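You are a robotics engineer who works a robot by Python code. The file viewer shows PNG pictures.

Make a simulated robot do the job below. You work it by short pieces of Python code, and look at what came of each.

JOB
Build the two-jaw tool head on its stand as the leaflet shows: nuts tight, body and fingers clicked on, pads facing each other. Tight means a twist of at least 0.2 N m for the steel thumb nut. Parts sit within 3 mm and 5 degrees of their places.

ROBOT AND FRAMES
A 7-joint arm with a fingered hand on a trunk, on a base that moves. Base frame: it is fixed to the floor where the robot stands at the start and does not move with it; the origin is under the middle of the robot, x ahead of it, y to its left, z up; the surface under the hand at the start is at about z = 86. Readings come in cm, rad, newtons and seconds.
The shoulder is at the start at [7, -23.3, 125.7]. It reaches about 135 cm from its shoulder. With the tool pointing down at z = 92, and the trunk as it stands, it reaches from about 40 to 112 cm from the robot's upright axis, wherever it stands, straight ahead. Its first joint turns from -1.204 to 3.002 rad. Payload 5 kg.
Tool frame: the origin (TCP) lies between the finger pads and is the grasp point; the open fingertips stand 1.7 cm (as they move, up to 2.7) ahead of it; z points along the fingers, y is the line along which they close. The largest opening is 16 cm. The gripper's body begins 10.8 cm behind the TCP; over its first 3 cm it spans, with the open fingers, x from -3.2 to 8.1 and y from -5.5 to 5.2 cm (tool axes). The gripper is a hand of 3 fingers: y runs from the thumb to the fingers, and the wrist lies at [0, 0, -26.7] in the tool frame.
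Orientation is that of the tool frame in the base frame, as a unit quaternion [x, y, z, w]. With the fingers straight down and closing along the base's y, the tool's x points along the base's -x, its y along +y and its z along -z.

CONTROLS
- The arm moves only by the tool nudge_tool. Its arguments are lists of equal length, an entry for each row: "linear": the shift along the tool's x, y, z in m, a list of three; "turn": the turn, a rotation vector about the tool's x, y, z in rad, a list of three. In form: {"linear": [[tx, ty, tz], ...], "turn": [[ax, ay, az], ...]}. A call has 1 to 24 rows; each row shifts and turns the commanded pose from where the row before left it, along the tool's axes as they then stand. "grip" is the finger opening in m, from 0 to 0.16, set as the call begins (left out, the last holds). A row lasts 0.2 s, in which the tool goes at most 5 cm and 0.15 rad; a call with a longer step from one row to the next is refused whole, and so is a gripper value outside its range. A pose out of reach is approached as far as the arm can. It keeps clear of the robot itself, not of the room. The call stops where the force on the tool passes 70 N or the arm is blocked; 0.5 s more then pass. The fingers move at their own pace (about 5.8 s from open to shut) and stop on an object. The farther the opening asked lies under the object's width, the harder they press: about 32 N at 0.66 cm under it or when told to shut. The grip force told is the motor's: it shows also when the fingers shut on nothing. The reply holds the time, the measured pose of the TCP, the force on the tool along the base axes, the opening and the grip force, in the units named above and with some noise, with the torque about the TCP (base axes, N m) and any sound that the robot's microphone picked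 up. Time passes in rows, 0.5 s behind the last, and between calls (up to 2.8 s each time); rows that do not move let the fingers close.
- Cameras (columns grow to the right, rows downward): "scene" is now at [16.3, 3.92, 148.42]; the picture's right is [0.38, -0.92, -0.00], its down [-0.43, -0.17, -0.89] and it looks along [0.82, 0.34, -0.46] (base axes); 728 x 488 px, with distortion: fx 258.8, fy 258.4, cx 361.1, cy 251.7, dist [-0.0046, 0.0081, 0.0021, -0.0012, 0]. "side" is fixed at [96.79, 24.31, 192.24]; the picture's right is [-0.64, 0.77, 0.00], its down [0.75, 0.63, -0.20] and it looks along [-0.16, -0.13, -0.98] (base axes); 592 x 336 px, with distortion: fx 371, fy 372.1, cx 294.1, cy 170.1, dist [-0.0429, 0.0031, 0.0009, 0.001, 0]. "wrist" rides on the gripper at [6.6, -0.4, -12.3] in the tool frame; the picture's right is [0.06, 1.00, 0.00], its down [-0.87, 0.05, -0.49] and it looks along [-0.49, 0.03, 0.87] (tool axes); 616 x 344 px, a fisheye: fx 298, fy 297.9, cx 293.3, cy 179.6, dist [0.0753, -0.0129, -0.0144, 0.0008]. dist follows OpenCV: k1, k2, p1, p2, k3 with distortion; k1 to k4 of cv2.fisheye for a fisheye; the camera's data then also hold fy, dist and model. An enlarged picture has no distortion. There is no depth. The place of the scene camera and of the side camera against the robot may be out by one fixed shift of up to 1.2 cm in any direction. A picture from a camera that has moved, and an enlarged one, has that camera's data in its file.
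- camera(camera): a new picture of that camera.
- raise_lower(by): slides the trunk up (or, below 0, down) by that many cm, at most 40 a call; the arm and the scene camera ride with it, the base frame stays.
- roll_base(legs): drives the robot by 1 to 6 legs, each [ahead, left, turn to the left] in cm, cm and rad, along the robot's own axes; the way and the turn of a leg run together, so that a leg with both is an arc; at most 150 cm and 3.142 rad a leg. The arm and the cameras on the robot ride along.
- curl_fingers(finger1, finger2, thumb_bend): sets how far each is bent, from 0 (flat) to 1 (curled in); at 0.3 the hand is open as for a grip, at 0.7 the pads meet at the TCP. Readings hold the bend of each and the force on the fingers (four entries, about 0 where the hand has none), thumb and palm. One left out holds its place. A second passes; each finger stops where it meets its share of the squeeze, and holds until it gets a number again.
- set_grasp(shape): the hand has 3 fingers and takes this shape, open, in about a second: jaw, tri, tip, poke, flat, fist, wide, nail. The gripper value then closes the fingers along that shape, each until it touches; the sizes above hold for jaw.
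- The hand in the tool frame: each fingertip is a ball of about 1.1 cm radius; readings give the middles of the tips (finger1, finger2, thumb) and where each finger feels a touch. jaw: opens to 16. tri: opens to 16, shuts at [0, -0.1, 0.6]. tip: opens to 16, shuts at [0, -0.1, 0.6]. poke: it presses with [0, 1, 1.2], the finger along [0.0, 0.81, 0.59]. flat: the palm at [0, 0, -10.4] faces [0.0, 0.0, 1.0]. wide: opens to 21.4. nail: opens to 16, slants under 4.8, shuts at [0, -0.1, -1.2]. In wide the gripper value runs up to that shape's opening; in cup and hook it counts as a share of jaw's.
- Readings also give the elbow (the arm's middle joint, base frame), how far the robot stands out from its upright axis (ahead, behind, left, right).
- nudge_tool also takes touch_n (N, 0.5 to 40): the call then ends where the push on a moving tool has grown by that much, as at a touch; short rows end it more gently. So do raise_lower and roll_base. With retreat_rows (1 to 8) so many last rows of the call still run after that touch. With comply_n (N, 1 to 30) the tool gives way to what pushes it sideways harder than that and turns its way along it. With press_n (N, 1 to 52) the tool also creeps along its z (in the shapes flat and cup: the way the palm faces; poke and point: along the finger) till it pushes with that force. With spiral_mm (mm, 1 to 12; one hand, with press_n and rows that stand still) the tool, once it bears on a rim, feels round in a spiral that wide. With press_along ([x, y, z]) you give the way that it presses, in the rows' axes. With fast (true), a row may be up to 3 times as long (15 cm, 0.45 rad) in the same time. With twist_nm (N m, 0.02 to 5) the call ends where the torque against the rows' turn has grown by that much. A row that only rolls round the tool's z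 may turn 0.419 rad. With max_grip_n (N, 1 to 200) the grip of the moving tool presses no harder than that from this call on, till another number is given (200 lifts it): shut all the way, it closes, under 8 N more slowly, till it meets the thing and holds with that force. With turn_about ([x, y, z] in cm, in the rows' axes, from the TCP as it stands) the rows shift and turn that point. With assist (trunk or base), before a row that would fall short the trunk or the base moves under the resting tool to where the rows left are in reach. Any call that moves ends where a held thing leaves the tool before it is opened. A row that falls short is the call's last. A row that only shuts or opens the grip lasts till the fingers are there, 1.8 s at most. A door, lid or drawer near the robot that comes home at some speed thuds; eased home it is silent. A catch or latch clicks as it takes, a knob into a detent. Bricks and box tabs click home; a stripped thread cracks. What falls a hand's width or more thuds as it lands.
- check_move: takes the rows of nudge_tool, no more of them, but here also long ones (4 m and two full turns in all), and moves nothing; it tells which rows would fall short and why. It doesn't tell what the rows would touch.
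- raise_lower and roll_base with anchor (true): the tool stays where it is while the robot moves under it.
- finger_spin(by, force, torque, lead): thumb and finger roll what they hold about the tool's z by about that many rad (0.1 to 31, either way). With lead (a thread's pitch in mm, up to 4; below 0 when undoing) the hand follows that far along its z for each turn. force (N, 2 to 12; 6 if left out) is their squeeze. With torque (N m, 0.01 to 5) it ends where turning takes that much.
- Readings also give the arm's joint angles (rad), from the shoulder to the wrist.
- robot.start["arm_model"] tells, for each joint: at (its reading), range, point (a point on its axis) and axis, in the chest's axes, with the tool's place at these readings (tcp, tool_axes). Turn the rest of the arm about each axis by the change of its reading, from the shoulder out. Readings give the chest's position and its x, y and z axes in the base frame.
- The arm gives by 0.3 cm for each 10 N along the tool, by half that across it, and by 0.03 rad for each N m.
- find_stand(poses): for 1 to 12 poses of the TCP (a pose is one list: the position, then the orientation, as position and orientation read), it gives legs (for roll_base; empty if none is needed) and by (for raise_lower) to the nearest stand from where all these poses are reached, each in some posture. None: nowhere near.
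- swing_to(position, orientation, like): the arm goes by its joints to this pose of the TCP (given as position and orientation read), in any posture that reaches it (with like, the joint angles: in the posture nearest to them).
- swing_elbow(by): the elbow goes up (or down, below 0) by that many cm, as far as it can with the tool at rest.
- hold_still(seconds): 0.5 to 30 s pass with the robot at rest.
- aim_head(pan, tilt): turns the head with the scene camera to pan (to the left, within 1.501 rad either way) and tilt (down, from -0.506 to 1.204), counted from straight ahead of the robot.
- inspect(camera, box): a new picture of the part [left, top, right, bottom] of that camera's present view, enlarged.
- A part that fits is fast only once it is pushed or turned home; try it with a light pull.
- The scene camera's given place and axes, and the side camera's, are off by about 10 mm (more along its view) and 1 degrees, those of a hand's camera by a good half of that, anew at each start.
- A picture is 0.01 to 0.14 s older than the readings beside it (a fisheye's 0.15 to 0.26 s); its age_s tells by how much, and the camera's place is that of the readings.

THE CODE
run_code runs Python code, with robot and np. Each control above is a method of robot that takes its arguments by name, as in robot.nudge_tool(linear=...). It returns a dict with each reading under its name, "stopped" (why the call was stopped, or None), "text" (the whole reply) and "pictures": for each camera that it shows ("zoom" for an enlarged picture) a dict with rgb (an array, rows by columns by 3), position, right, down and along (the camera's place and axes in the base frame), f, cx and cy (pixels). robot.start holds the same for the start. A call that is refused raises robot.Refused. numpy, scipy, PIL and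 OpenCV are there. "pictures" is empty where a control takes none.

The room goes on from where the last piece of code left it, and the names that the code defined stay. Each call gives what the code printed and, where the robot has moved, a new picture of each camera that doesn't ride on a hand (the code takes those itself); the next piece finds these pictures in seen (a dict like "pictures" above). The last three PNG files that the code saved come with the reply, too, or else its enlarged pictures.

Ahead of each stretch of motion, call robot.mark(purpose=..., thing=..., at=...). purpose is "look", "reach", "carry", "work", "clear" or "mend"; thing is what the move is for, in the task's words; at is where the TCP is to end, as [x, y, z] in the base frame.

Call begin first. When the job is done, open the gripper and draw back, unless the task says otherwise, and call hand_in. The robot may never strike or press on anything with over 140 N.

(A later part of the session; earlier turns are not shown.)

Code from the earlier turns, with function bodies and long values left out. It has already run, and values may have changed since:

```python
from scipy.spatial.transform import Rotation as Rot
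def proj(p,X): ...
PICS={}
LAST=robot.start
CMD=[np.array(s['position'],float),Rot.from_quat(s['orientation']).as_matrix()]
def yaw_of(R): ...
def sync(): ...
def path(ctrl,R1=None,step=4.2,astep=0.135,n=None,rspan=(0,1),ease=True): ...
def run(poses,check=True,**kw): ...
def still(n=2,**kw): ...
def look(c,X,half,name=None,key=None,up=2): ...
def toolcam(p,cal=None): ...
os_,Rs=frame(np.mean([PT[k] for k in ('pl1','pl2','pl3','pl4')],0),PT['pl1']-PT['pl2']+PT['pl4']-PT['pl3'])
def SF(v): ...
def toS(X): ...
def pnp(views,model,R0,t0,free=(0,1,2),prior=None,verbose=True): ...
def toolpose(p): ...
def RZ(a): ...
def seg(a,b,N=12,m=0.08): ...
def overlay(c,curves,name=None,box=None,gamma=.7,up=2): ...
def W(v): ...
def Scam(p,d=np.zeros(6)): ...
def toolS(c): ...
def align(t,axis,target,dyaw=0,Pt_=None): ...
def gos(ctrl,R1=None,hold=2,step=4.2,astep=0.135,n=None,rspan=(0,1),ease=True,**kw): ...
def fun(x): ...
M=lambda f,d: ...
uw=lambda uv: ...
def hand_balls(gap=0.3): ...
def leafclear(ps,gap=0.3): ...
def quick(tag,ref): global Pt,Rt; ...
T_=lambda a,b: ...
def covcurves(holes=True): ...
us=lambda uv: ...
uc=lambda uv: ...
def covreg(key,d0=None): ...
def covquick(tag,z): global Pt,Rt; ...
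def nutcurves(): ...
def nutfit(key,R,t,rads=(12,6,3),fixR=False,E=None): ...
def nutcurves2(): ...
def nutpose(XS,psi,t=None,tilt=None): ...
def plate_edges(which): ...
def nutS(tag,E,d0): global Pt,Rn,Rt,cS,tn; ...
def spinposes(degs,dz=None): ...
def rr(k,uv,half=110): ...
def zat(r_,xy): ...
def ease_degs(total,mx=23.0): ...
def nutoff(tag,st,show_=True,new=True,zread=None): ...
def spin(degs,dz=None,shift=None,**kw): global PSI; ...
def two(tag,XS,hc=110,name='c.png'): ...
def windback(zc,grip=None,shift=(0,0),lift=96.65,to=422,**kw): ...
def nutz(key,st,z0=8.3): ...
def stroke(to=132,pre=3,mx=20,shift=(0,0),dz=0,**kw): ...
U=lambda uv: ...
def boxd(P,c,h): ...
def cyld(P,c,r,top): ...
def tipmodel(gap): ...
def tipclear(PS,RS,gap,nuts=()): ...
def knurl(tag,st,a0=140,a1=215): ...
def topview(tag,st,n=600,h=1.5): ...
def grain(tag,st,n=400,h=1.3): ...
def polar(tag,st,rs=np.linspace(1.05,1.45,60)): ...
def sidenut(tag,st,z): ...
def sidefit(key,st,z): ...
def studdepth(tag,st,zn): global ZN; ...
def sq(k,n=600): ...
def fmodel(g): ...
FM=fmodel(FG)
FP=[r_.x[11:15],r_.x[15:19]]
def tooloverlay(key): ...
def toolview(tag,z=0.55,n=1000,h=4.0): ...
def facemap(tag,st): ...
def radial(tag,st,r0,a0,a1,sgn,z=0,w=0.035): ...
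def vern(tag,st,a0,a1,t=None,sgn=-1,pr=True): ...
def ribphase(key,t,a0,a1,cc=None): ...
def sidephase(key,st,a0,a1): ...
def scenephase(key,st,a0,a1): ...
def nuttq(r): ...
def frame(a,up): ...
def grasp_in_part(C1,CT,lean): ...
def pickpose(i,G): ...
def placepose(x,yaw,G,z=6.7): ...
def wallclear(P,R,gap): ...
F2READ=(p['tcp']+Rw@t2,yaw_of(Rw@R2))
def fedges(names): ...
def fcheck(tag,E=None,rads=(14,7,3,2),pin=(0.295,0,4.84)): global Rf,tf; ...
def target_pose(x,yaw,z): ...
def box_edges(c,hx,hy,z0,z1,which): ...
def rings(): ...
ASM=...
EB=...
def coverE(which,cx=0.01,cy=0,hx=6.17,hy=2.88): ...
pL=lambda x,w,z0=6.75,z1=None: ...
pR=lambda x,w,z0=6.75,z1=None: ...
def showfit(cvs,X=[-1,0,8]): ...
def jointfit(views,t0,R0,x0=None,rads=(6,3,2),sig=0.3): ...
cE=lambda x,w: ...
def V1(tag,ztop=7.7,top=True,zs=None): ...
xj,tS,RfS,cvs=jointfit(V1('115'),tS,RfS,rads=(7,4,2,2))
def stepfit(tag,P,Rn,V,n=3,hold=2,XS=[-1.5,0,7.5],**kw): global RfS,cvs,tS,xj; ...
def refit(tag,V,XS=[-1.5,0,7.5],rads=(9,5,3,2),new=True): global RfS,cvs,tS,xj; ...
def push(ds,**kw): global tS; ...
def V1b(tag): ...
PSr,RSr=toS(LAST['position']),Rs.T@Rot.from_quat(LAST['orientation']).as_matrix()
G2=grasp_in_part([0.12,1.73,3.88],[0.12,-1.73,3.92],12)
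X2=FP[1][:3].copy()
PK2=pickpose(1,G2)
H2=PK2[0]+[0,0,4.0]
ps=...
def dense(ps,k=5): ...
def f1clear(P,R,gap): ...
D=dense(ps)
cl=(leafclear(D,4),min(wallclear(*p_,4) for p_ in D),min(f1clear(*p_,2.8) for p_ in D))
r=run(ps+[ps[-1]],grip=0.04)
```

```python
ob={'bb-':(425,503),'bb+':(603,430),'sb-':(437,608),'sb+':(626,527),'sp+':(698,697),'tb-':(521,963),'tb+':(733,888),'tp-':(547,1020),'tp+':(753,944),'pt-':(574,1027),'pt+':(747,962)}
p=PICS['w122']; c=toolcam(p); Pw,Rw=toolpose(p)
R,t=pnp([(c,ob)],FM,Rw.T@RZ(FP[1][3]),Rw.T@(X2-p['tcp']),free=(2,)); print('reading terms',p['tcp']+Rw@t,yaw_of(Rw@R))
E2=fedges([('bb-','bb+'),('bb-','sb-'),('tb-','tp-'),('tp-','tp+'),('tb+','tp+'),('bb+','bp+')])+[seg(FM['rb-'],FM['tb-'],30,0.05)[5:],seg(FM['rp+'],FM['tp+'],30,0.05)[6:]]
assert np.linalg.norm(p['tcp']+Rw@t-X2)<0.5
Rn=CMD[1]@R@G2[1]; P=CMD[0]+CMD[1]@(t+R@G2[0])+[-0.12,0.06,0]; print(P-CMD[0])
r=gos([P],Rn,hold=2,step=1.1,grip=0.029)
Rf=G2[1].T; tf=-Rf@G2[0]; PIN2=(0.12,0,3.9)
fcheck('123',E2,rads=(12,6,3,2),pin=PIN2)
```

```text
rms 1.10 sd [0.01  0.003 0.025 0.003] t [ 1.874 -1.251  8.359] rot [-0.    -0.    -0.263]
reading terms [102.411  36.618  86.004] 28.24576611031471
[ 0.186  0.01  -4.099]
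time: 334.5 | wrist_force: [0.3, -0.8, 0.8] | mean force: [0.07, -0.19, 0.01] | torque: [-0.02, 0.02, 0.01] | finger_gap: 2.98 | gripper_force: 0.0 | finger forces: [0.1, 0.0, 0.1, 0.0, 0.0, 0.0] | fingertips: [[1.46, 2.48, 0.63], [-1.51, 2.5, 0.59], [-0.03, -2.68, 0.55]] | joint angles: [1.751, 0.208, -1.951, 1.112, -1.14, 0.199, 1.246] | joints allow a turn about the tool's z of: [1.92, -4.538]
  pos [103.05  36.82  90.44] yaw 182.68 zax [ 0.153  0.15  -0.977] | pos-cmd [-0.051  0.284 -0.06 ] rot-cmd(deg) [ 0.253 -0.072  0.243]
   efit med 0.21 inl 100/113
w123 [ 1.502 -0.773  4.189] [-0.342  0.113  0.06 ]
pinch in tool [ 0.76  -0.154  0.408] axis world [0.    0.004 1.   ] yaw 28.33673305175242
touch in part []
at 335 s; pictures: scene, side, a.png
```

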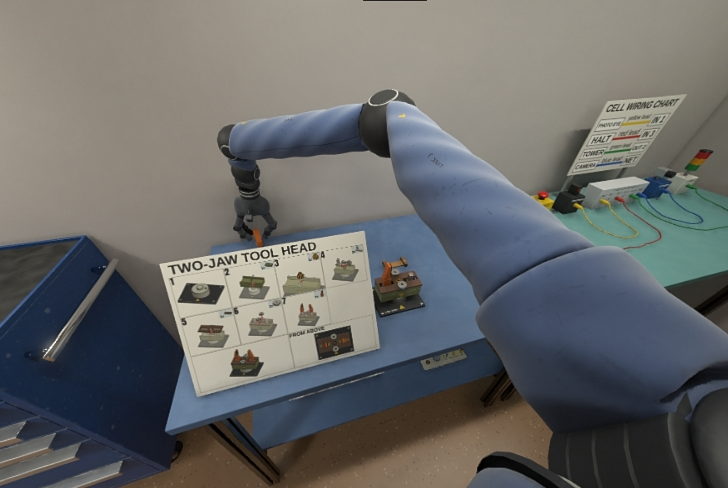

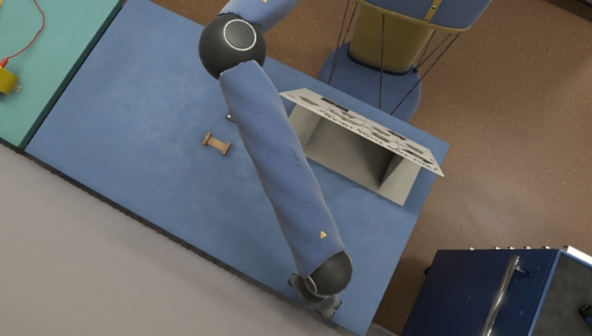

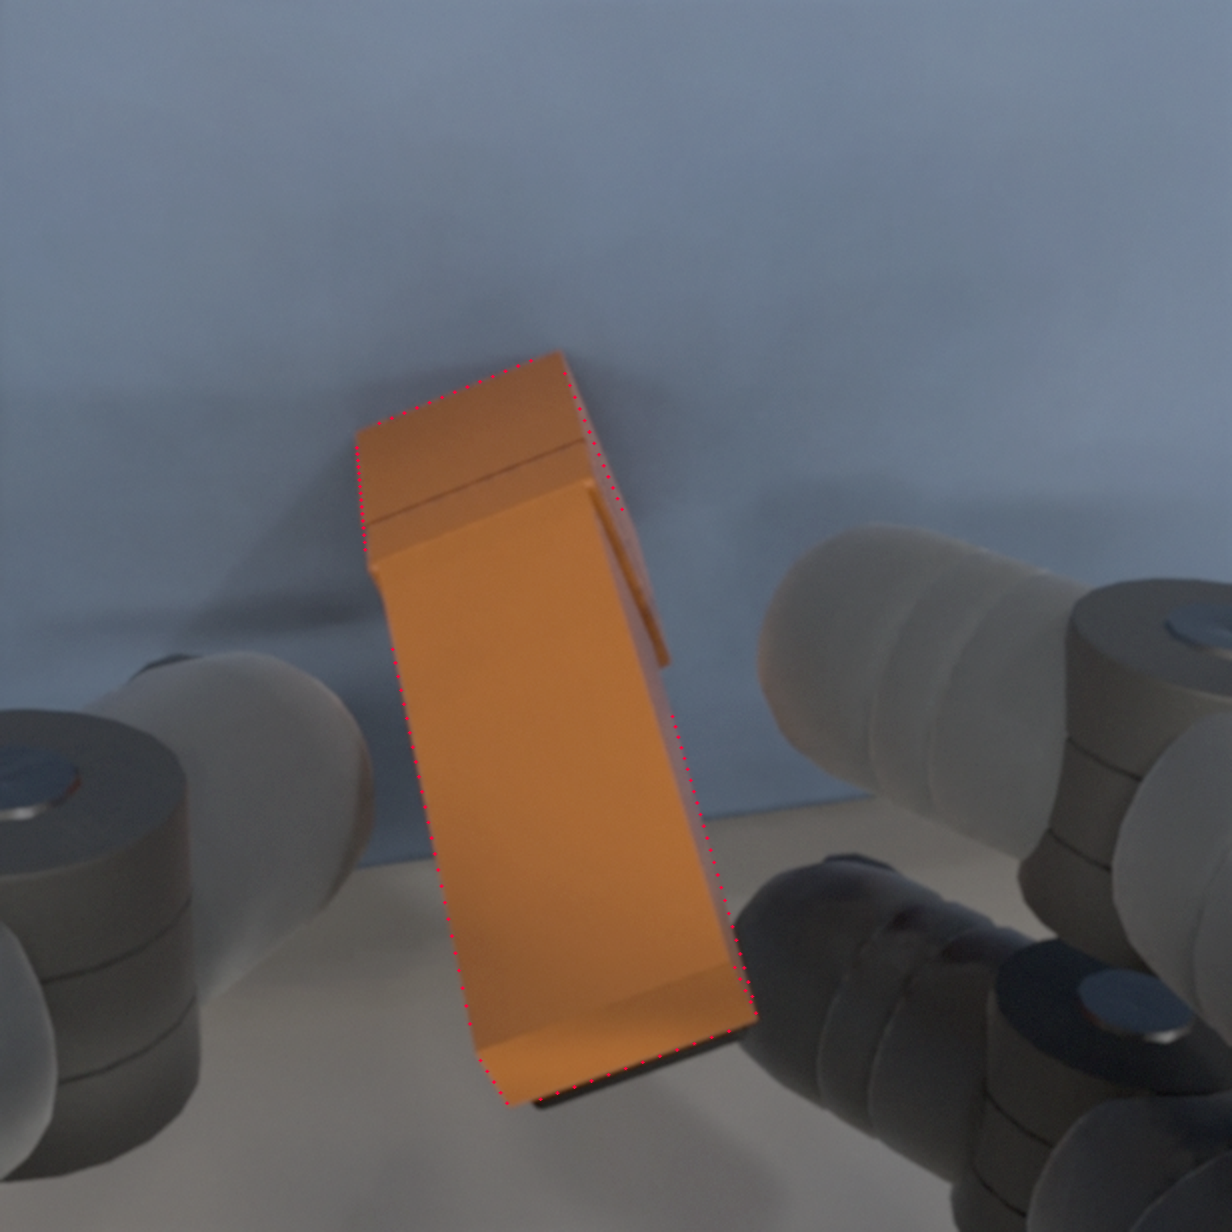

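```python
d=np.array([-0.02,-0.2,-0.1]); P=CMD[0]+CMD[1]@d
r=run([(P,CMD[1])]*8,grip=0,max_grip_n=16)
tf=tf-d; fcheck('124',E2,rads=(14,7,3,2),pin=PIN2)
print('tips in part',[Rf.T@(np.array(q)-tf) for q in LAST['fingertips']])
```

```text
time: 336.4 | wrist_force: [-0.7, -0.5, -0.3] | mean force: [0.12, 0.12, 0.14] | torque: [0.02, -0.05, 0.03] | finger_gap: 0.69 | gripper_force: 16.2 | finger forces: [10.8, 0.0, 0.1, 0.0, 11.7, 0.0] | fingertips: [[1.4, 1.8, 0.76], [-1.52, 0.1, 0.24], [0.01, -1.27, 0.36]] | touch: [[1.08, 1.1, 0.62], -, [0.34, -0.59, 0.55]] | joint angles: [1.751, 0.213, -1.951, 1.117, -1.14, 0.197, 1.246] | joints allow a turn about the tool's z of: [1.92, -4.538]
  pos [103.14  36.6   90.59] yaw 182.68 zax [ 0.151  0.152 -0.977] | pos-cmd [0.022 0.275 0.017] rot-cmd(deg) [0.364 0.045 0.26 ]
   efit med 0.52 inl 58/113
w124 [ 1.401 -0.584  4.031] [-2.488 -1.166  3.826]
pinch in tool [0.81  0.158 0.246] axis world [-0.038  0.033  0.999] yaw 32.234897469998224
touch in part [array([0.402, 0.983, 3.666]), None, array([ 0.233, -0.85 ,  3.53 ])]
tips in part [array([0.483, 1.76 , 3.613]), array([ 2.098, -1.198,  4.187]), array([ 0.161, -1.619,  3.638])]
at 336 s; pictures: scene, side, a.png
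```

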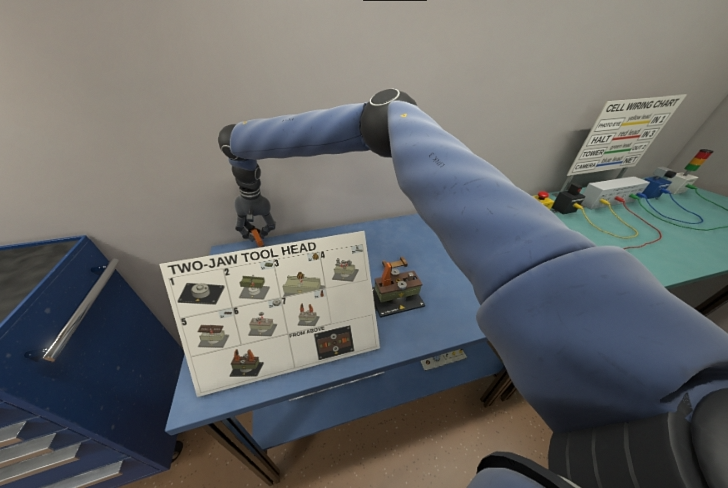

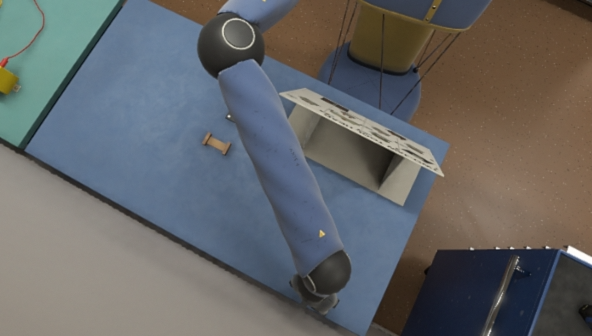

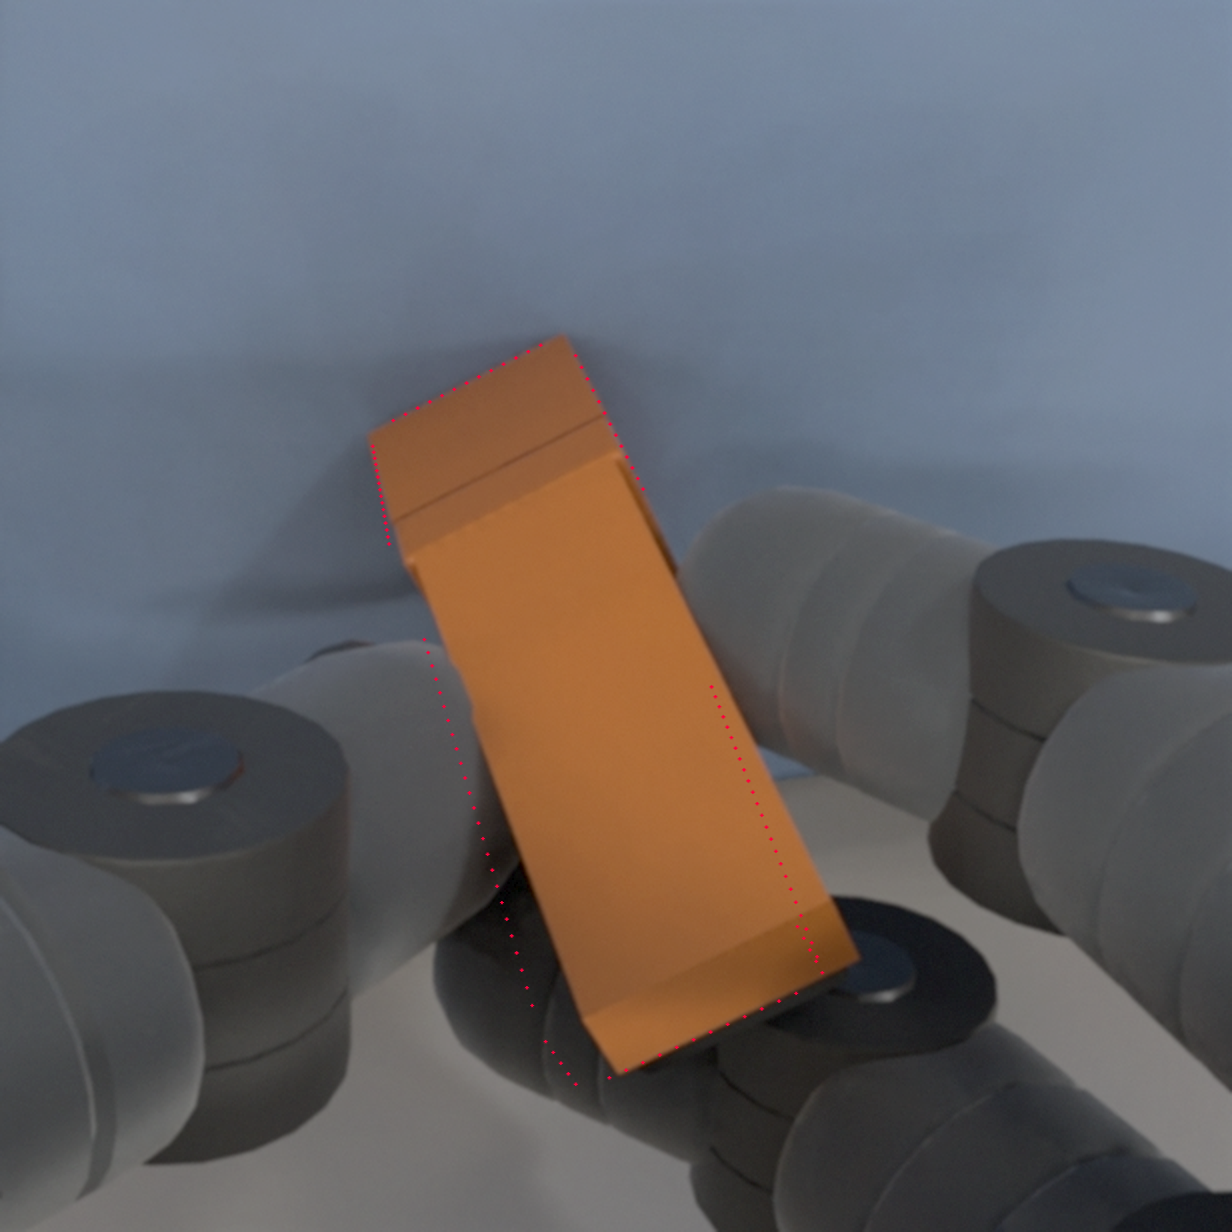

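```python
ob={'bb-':(367,434),'bb+':(565,333),'sb-':(407,566),'sb+':(623,451),'tb-':(584,1021),'tb+':(833,899),'tp-':(619,1076),'tp+':(861,958)}
Rf,tf=pnp([(toolcam(PICS['w124']),ob)],FM,G2[1].T,-G2[1].T@G2[0]); print('pinch',tf+Rf@PIN2)
E2=fedges([('bb-','bb+'),('bb-','sb-'),('bb+','sb+'),('tb-','tp-'),('tp-','tp+'),('tb+','tp+'),('tb-','tb+')])+[seg(FM['rb-'],FM['tb-'],30,0.05)[13:],seg(FM['rb+'],FM['tb+'],30,0.05)[10:]]
fcheck('124',E2,rads=(3,2),pin=PIN2)
print('tips in part',[Rf.T@(np.array(q)-tf) for q in LAST['fingertips']])
```

```text
rms 1.14 sd [0.011 0.009 0.031 0.002 0.003 0.005] t [ 1.324 -0.595  4.19 ] rot [-5.3   -0.507  3.352]
pinch [0.778 0.31  0.434]
   efit med 0.24 inl 103/116
w124 [ 1.369 -0.613  4.104] [-0.059 -0.202 -0.377]
pinch in tool [0.836 0.288 0.345] axis world [-0.055  0.074  0.996] yaw 31.334141417404684
touch in part [array([0.332, 0.857, 3.783]), None, array([ 0.192, -0.97 ,  3.565])]
tips in part [array([0.401, 1.637, 3.764]), array([ 2.058, -1.319,  4.22 ]), array([ 0.131, -1.744,  3.638])]
at 336 s; pictures: a.png
```

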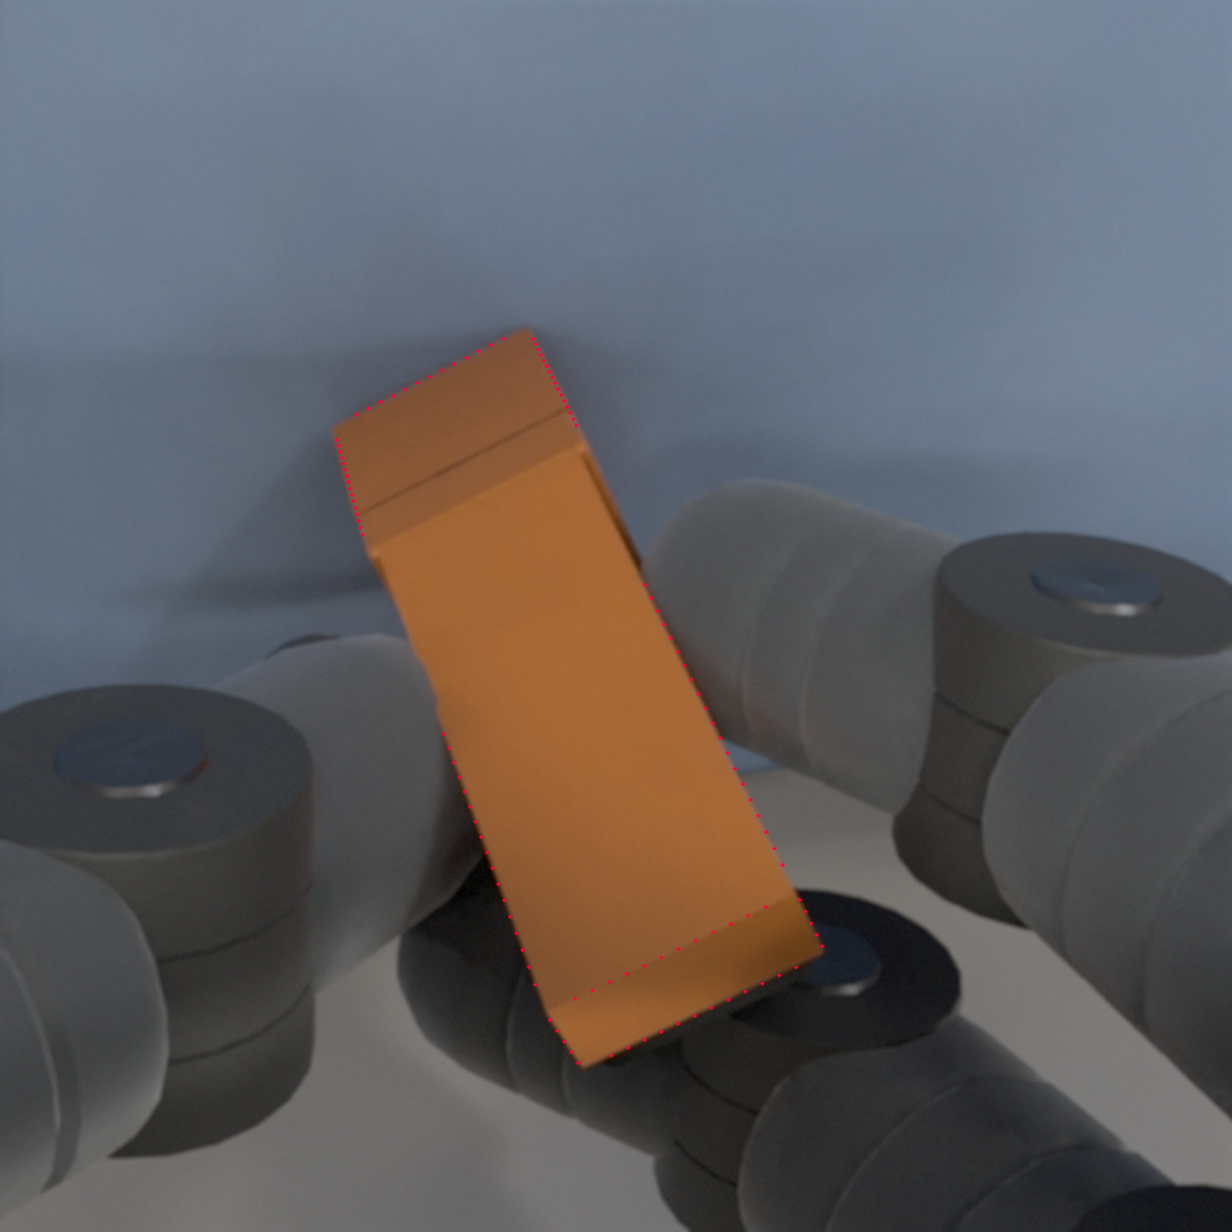

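```python
PT,RT=target_pose(3.68,101.9,6.72); PH,RH=target_pose(3.6,101.9,9.1)
sync()
ps=path([CMD[0]+[-1,-0.7,6],W([-14,26,15]),W([3.5,11,15.5]),PH+SF([0.1,1.6,1.8]),PH],RH,step=3.7,astep=0.13,rspan=(0.08,0.8))
D=dense(ps); cl=(leafclear(D,1),min(wallclear(*p_,1) for p_ in D),min(f1clear(*p_,0.3) for p_ in D)); print(len(ps),cl,yaw_of(RH),RH[:,2]); print(np.array([toS(P_+R_@tf) for P_,R_ in ps[:3]+ps[-5:]]))
assert len(ps)<=22 and cl[0]>3 and cl[1]>0.8 and cl[2]>1.5
robot.mark(purpose='carry',thing='second orange finger',at=PT.tolist())
r=run(ps+[ps[-1]]*2)
fcheck('125',E2,rads=(6,3,2),pin=PIN2)
look('wrist',W([1.2,0,7.5]),85,None,'w125a'); look('scene',W([1,0,8]),60,None,'c125'); look('side',W([0,0,8]),49,None,'s125')
cw=Scam(PICS['w125a']); PS,RS=toolS(cw); tS,RfS=PS+RS@tf,RS@Rf; print(tS,RfS)
overlay(cw,ASM+[X@RfS.T+tS for X in EB],'b.png')
cs=Scam(PICS['c125']); u,v=proj(cs,[0,0,9])[0]
overlay(cs,ASM+[X@RfS.T+tS for X in EB],'c.png',up=4,box=[int(4*u-700),int(4*v-550),int(4*u+700),int(4*v+450)]);
```

```text
20 (np.float64(8.35583964112298), np.float64(1.158083202255301), np.float64(2.3082867889990974)) 252.7279739693201 [-0.177  0.167 -0.97 ]
[[-39.342  38.129   0.898]
 [-37.976  37.174   3.154]
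 [-35.401  35.712   5.125]
 [  2.319  10.485  11.135]
 [  3.796   7.299  11.108]
 [  3.81    3.795  10.854]
 [  3.665   1.129   9.974]
 [  3.6     0.03    9.1  ]]
time: 341.1 | wrist_force: [-0.2, -0.2, -0.5] | mean force: [-0.06, -0.03, -0.27] | torque: [0.05, -0.01, 0.03] | finger_gap: 0.68 | gripper_force: 15.7 | finger forces: [11.5, 0.0, 0.0, 0.0, 12.2, 0.1] | fingertips: [[1.51, 1.78, 0.6], [-1.53, 0.02, 0.23], [0.0, -1.33, 0.37]] | touch: [[1.08, 1.07, 0.59], -, [0.38, -0.61, 0.57]] | joint angles: [2.215, 1.154, -2.14, 2.135, -1.353, 0.436, 0.03] | joints allow a turn about the tool's z of: [2.967, -2.967]
  pos [ 74.31 -12.92 100.37] yaw 252.55 zax [-0.177  0.162 -0.971] | pos-cmd [-0.034 -0.026  0.286] rot-cmd(deg) [-0.323  0.076 -0.182]
   efit med 0.26 inl 116/116
w125 [ 1.397 -0.618  4.1  ] [ 0.632 -0.033 -0.279]
pinch in tool [0.845 0.244 0.335] axis world [0.013 0.008 1.   ] yaw 101.4023519445462
touch in part [array([0.338, 0.863, 3.796]), None, array([ 0.186, -0.934,  3.548])]
[3.848 0.078 9.335] [[-1.    -0.009 -0.005]
 [ 0.009 -1.     0.014]
 [-0.005  0.014  1.   ]]
at 341 s; pictures: scene, side, a.png, b.png, c.png
```

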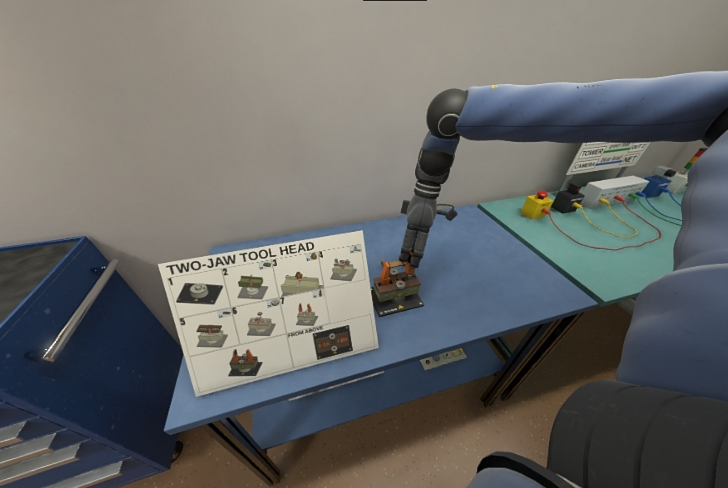

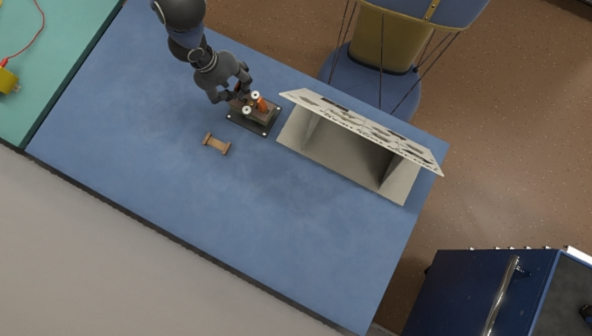

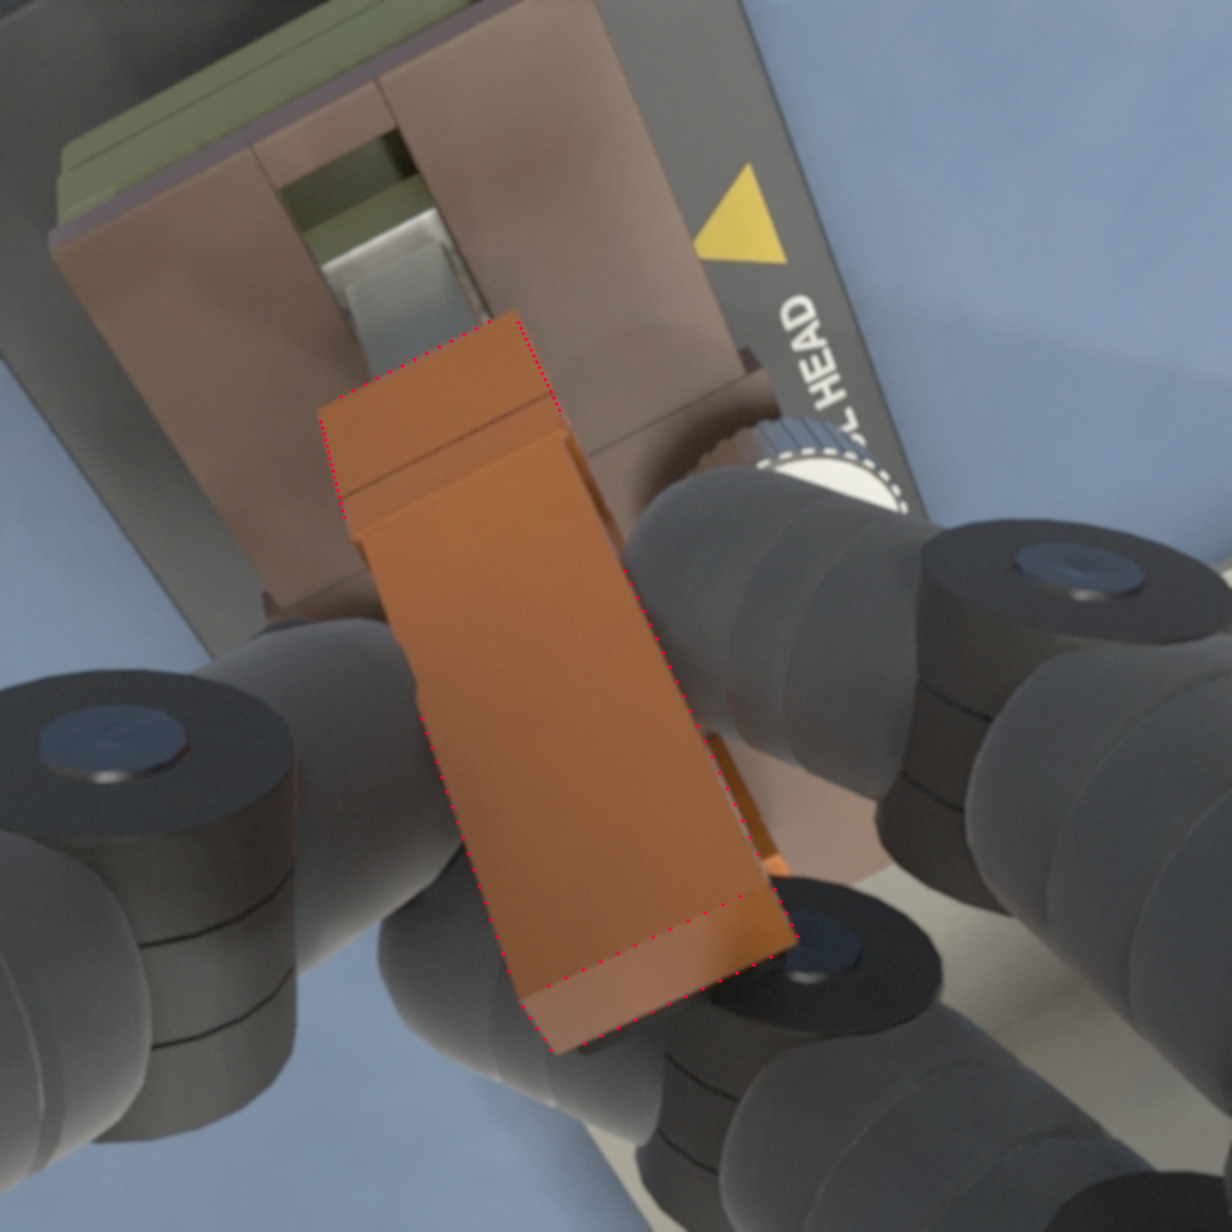

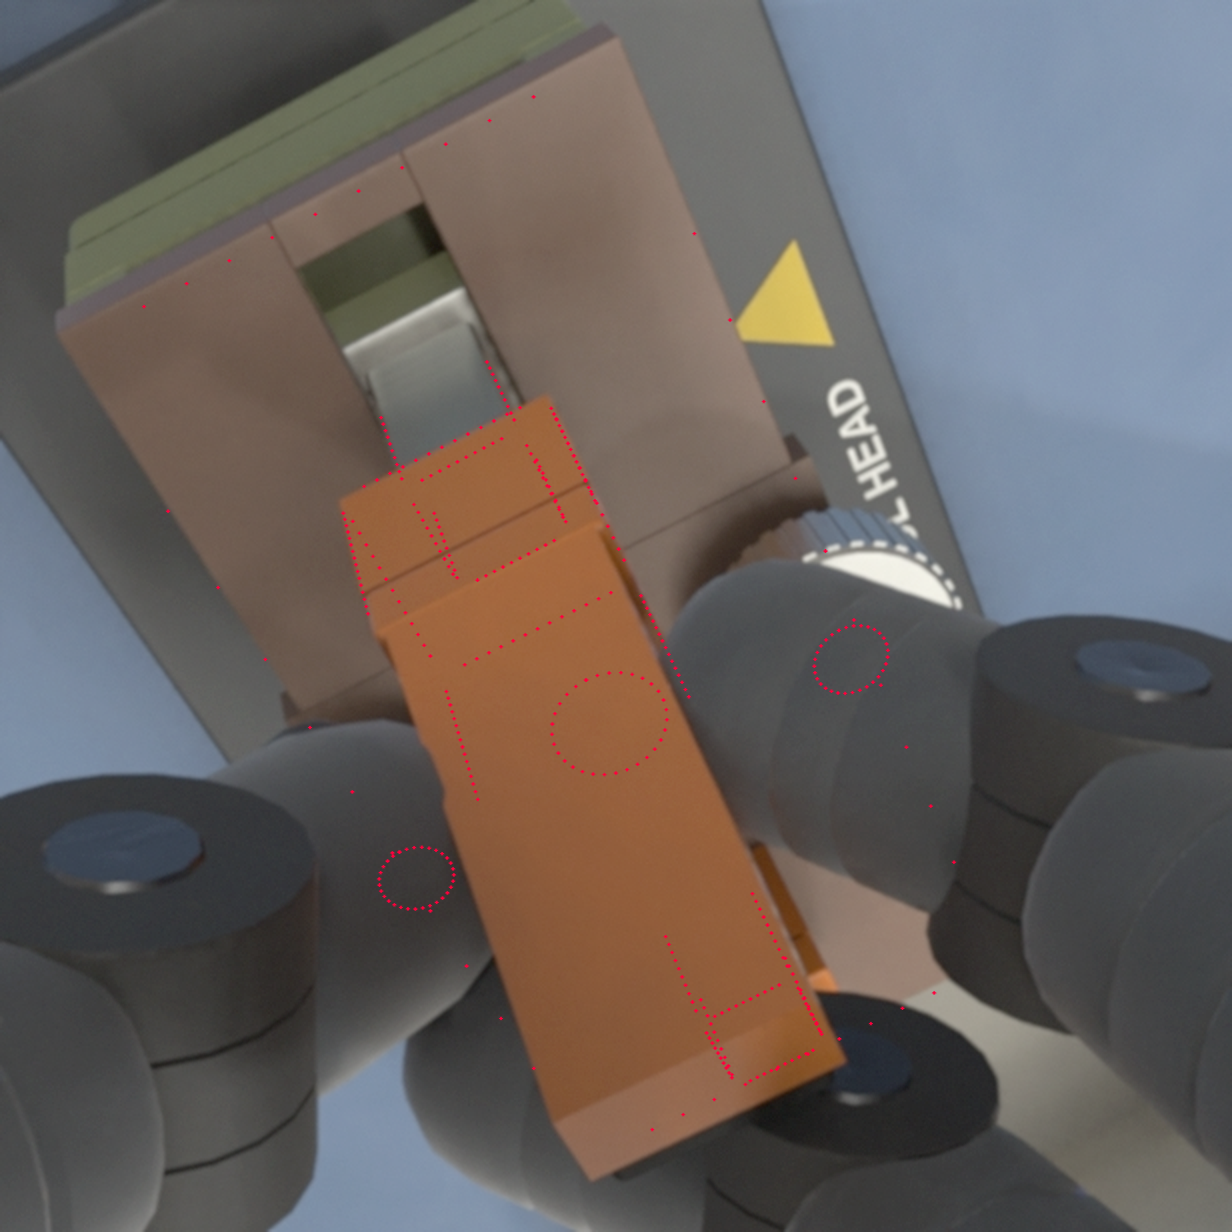

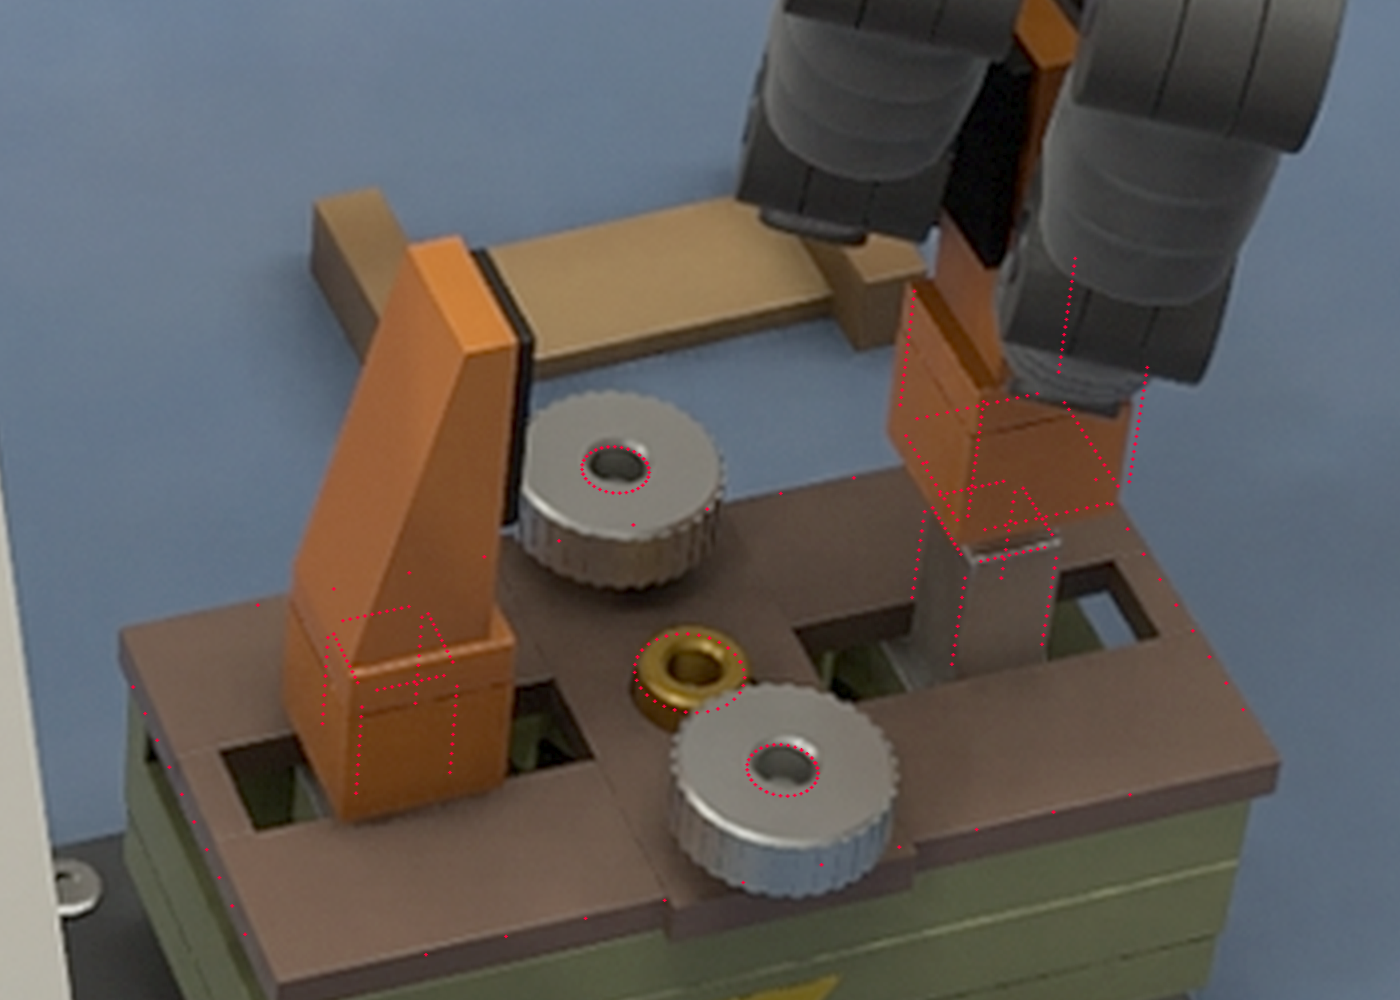

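```python
ES2=fedges([('bp+','bb+'),('bp+','bp-'),('bp-','sp-'),('bp+','sp+')])+[seg(FM['bb+'],FM['sb+'],14,0.1)[:9]]
def V2(tag,zw=7.2,zs=8.0):
    return [('w'+tag+'a',lambda x:cE(x,['R','FR','BR'])+[seg([-4,-5.43,0],[3.5,-5.43,0],20),seg([-1.5,5.43,0],[3.5,5.43,0],14)]+(pR(x,['FR','BR'],6.3,zw) if zw else []),[]),('w'+tag,lambda x:[],E2),
            ('c'+tag,lambda x:cE(x,['FL','FR'])+[cE(x,['R'])[0][:11],cE(x,['BL2'])[0][:9]]+(pR(x,['FL','FR','BL'],6.75,zs) if zs else []),ES2)]
x0=xj.copy(); x0[6:12]=[-0.17,-0.03,-0.05,0,0,0]
xj,tS,RfS,cvs=jointfit(V2('125'),tS+[-0.19,-0.04,-0.15],RfS,x0,rads=(7,4,2,2)); showfit(cvs)
```

```text
efit med 0.13 inl 607/657
finger base [3.677 0.046 9.137] axis [-0.008  0.015  1.   ] yaw 180.18
 wrist [-0.221 -0.021 -0.183] [ 0.102 -0.172  0.158] scene [0.044 0.198 0.684] postL [-3.73  0.05  8.42] postR [ 3.687 -0.002  8.42 ] [ 0.553 -0.007  0.     0.    -0.    -0.     0.025 -0.042  6.185  2.854]
at 341 s; pictures: a.png, b.png
```

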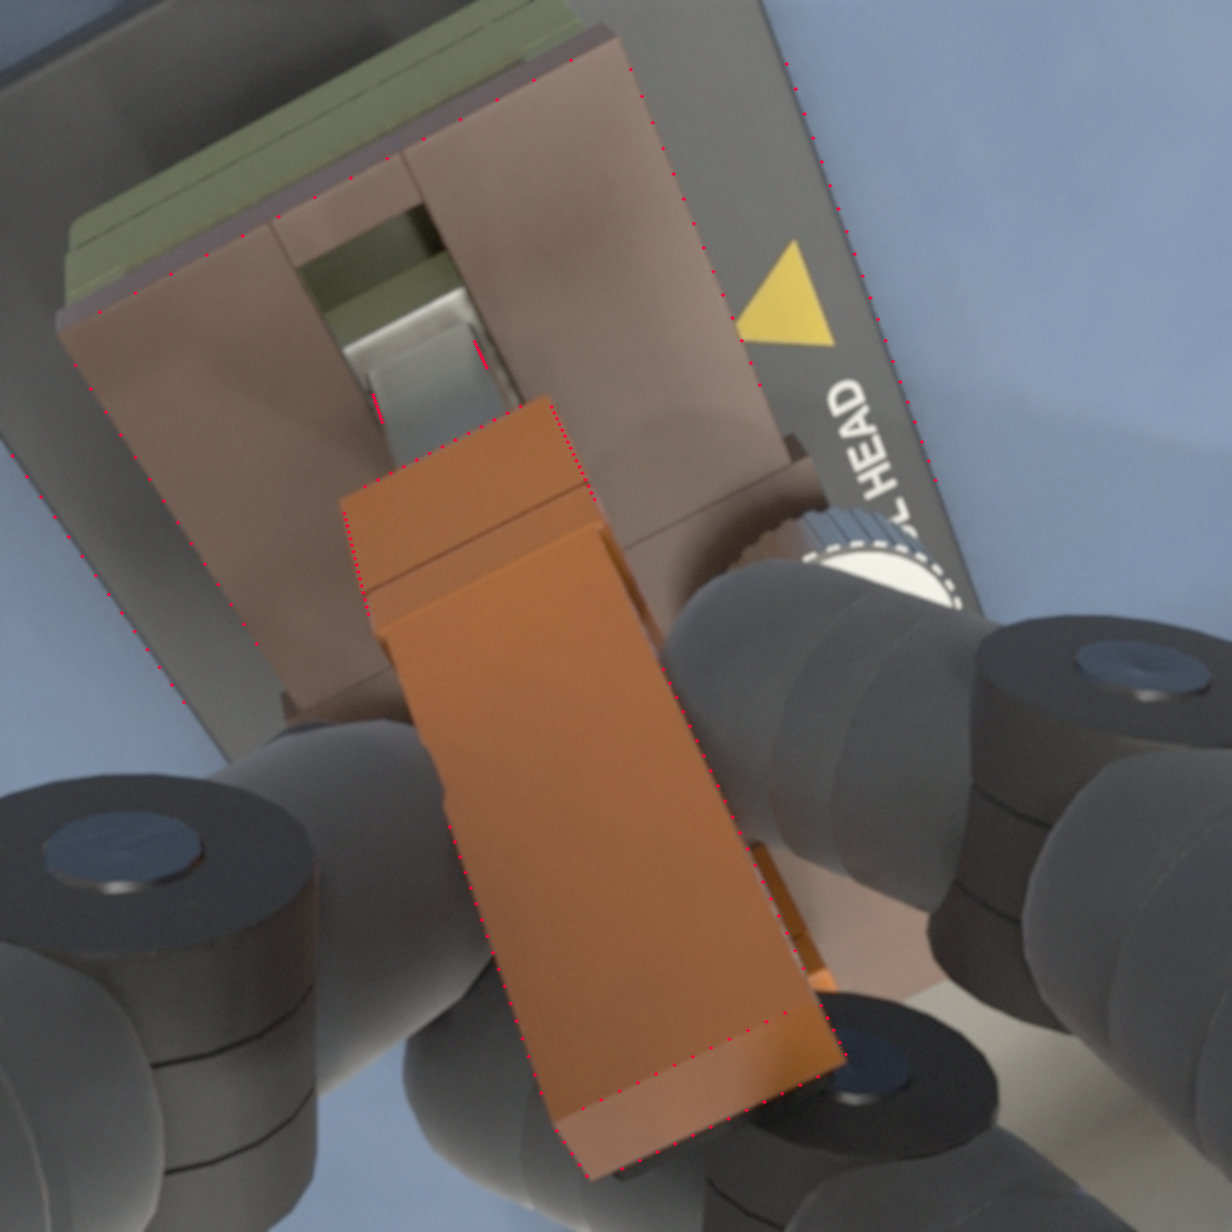

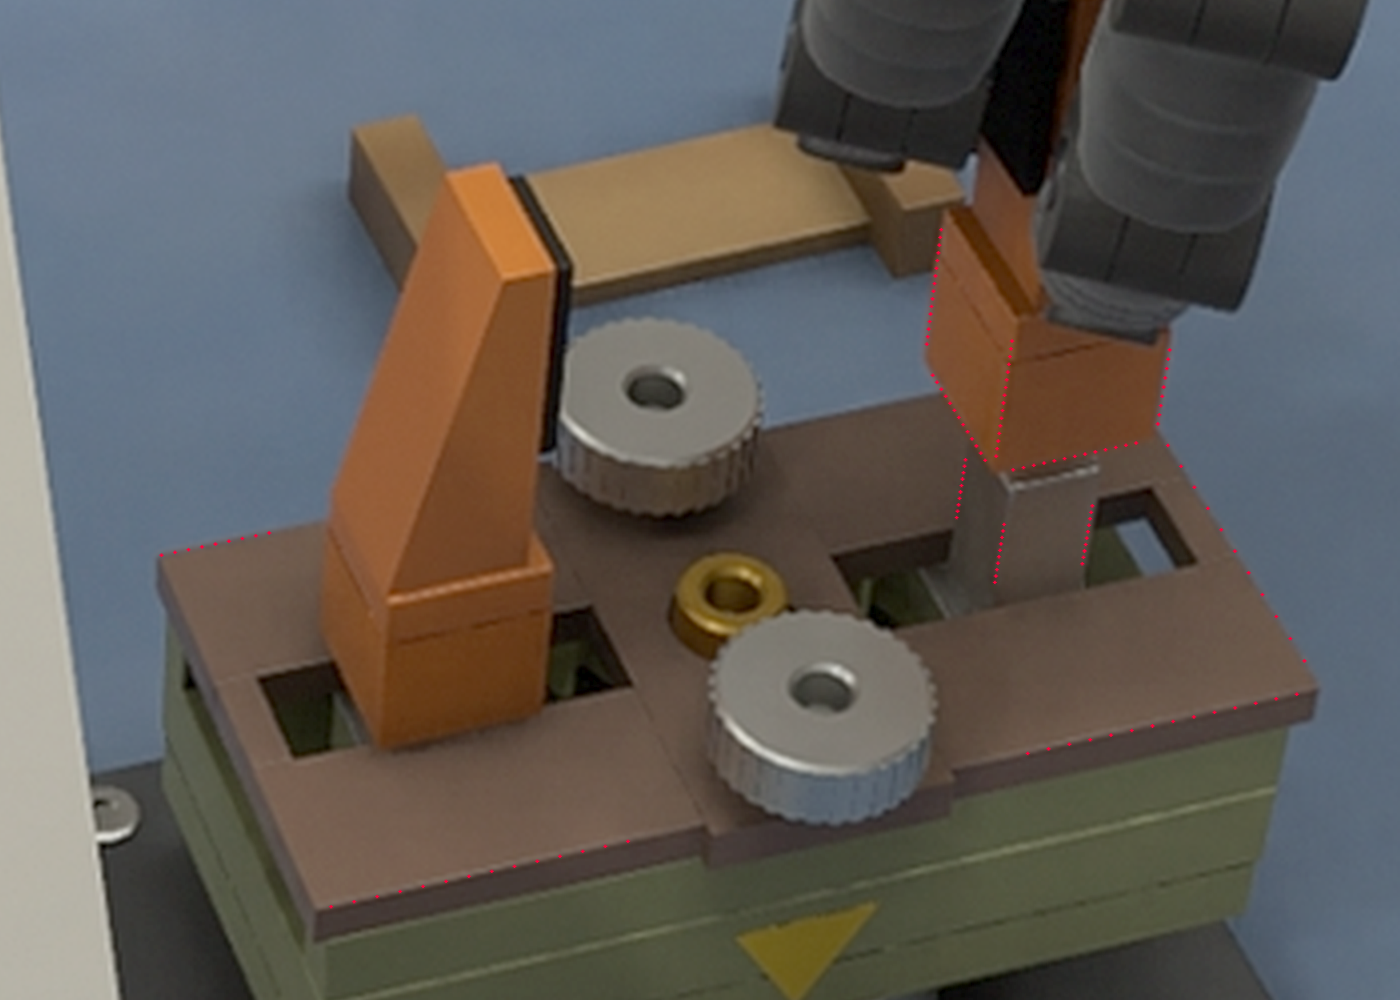

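```python
pr0=np.array(LAST['position']); z0=CMD[0][2]
P,Rn=align(tS,RfS[:,2],[3.66,-0.02,8.62],dyaw=-0.1,Pt_=tS-(Rs.T@CMD[1])@tf)
ps=path([P],Rn,n=2)+[(P+SF([-0.02*h,-0.02*h,-h]),Rn) for h in (0.1,0.2,0.32,0.46,0.6,0.75)]
D=Rs.T@Rn@CMD[1].T@Rs
r=run(ps,touch_n=2.5)
if r['stopped']: CMD[0][2]=z0+(LAST['position'][2]-pr0[2])
tS=np.array([3.68,0.0,tS[2]+LAST['position'][2]-pr0[2]]); RfS=D@RfS; print(tS)
refit('126',V2('126',6.7,7.2),XS=[1.2,0,7.5])
```

```text
time: 343.2 | wrist_force: [0.2, 0.2, -0.8] | torque: [0.05, -0.05, 0.02] | finger_gap: 0.68 | gripper_force: 16.4 | finger forces: [12.0, 0.1, 0.0, 0.1, 13.4, 0.1] | fingertips: [[1.45, 1.74, 0.58], [-1.53, 0.02, 0.23], [0.0, -1.33, 0.37]] | touch: [[1.1, 1.07, 0.61], -, [0.42, -0.56, 0.45]] | joint angles: [2.203, 1.171, -2.136, 2.149, -1.337, 0.412, 0.03] | joints allow a turn about the tool's z of: [2.967, -2.967] | stopped in row 8: the force on the tool changed by as much as was asked; the commanded pose now lies on the row's line, as far along as the tool got
  pos [ 74.09 -13.11  99.44] yaw 252.62 zax [-0.164  0.177 -0.97 ] | pos-cmd [-0.115 -0.185  0.608] rot-cmd(deg) [-0.044  0.033 -0.066]
[3.68  0.    8.207]
   efit med 0.13 inl 561/657
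finger base [ 3.567 -0.135  8.314] axis [0.014 0.014 1.   ] yaw 180.18
 wrist [-0.203  0.102 -0.305] [ 0.177 -0.071  0.201] scene [-0.017  0.24   0.729] postL [-3.73  0.05  8.42] postR [3.725 0.011 8.42 ] [ 0.614 -0.007 -0.     0.    -0.    -0.    -0.007 -0.062  6.153  2.849]
at 343 s; pictures: scene, side, a.png, b.png
```

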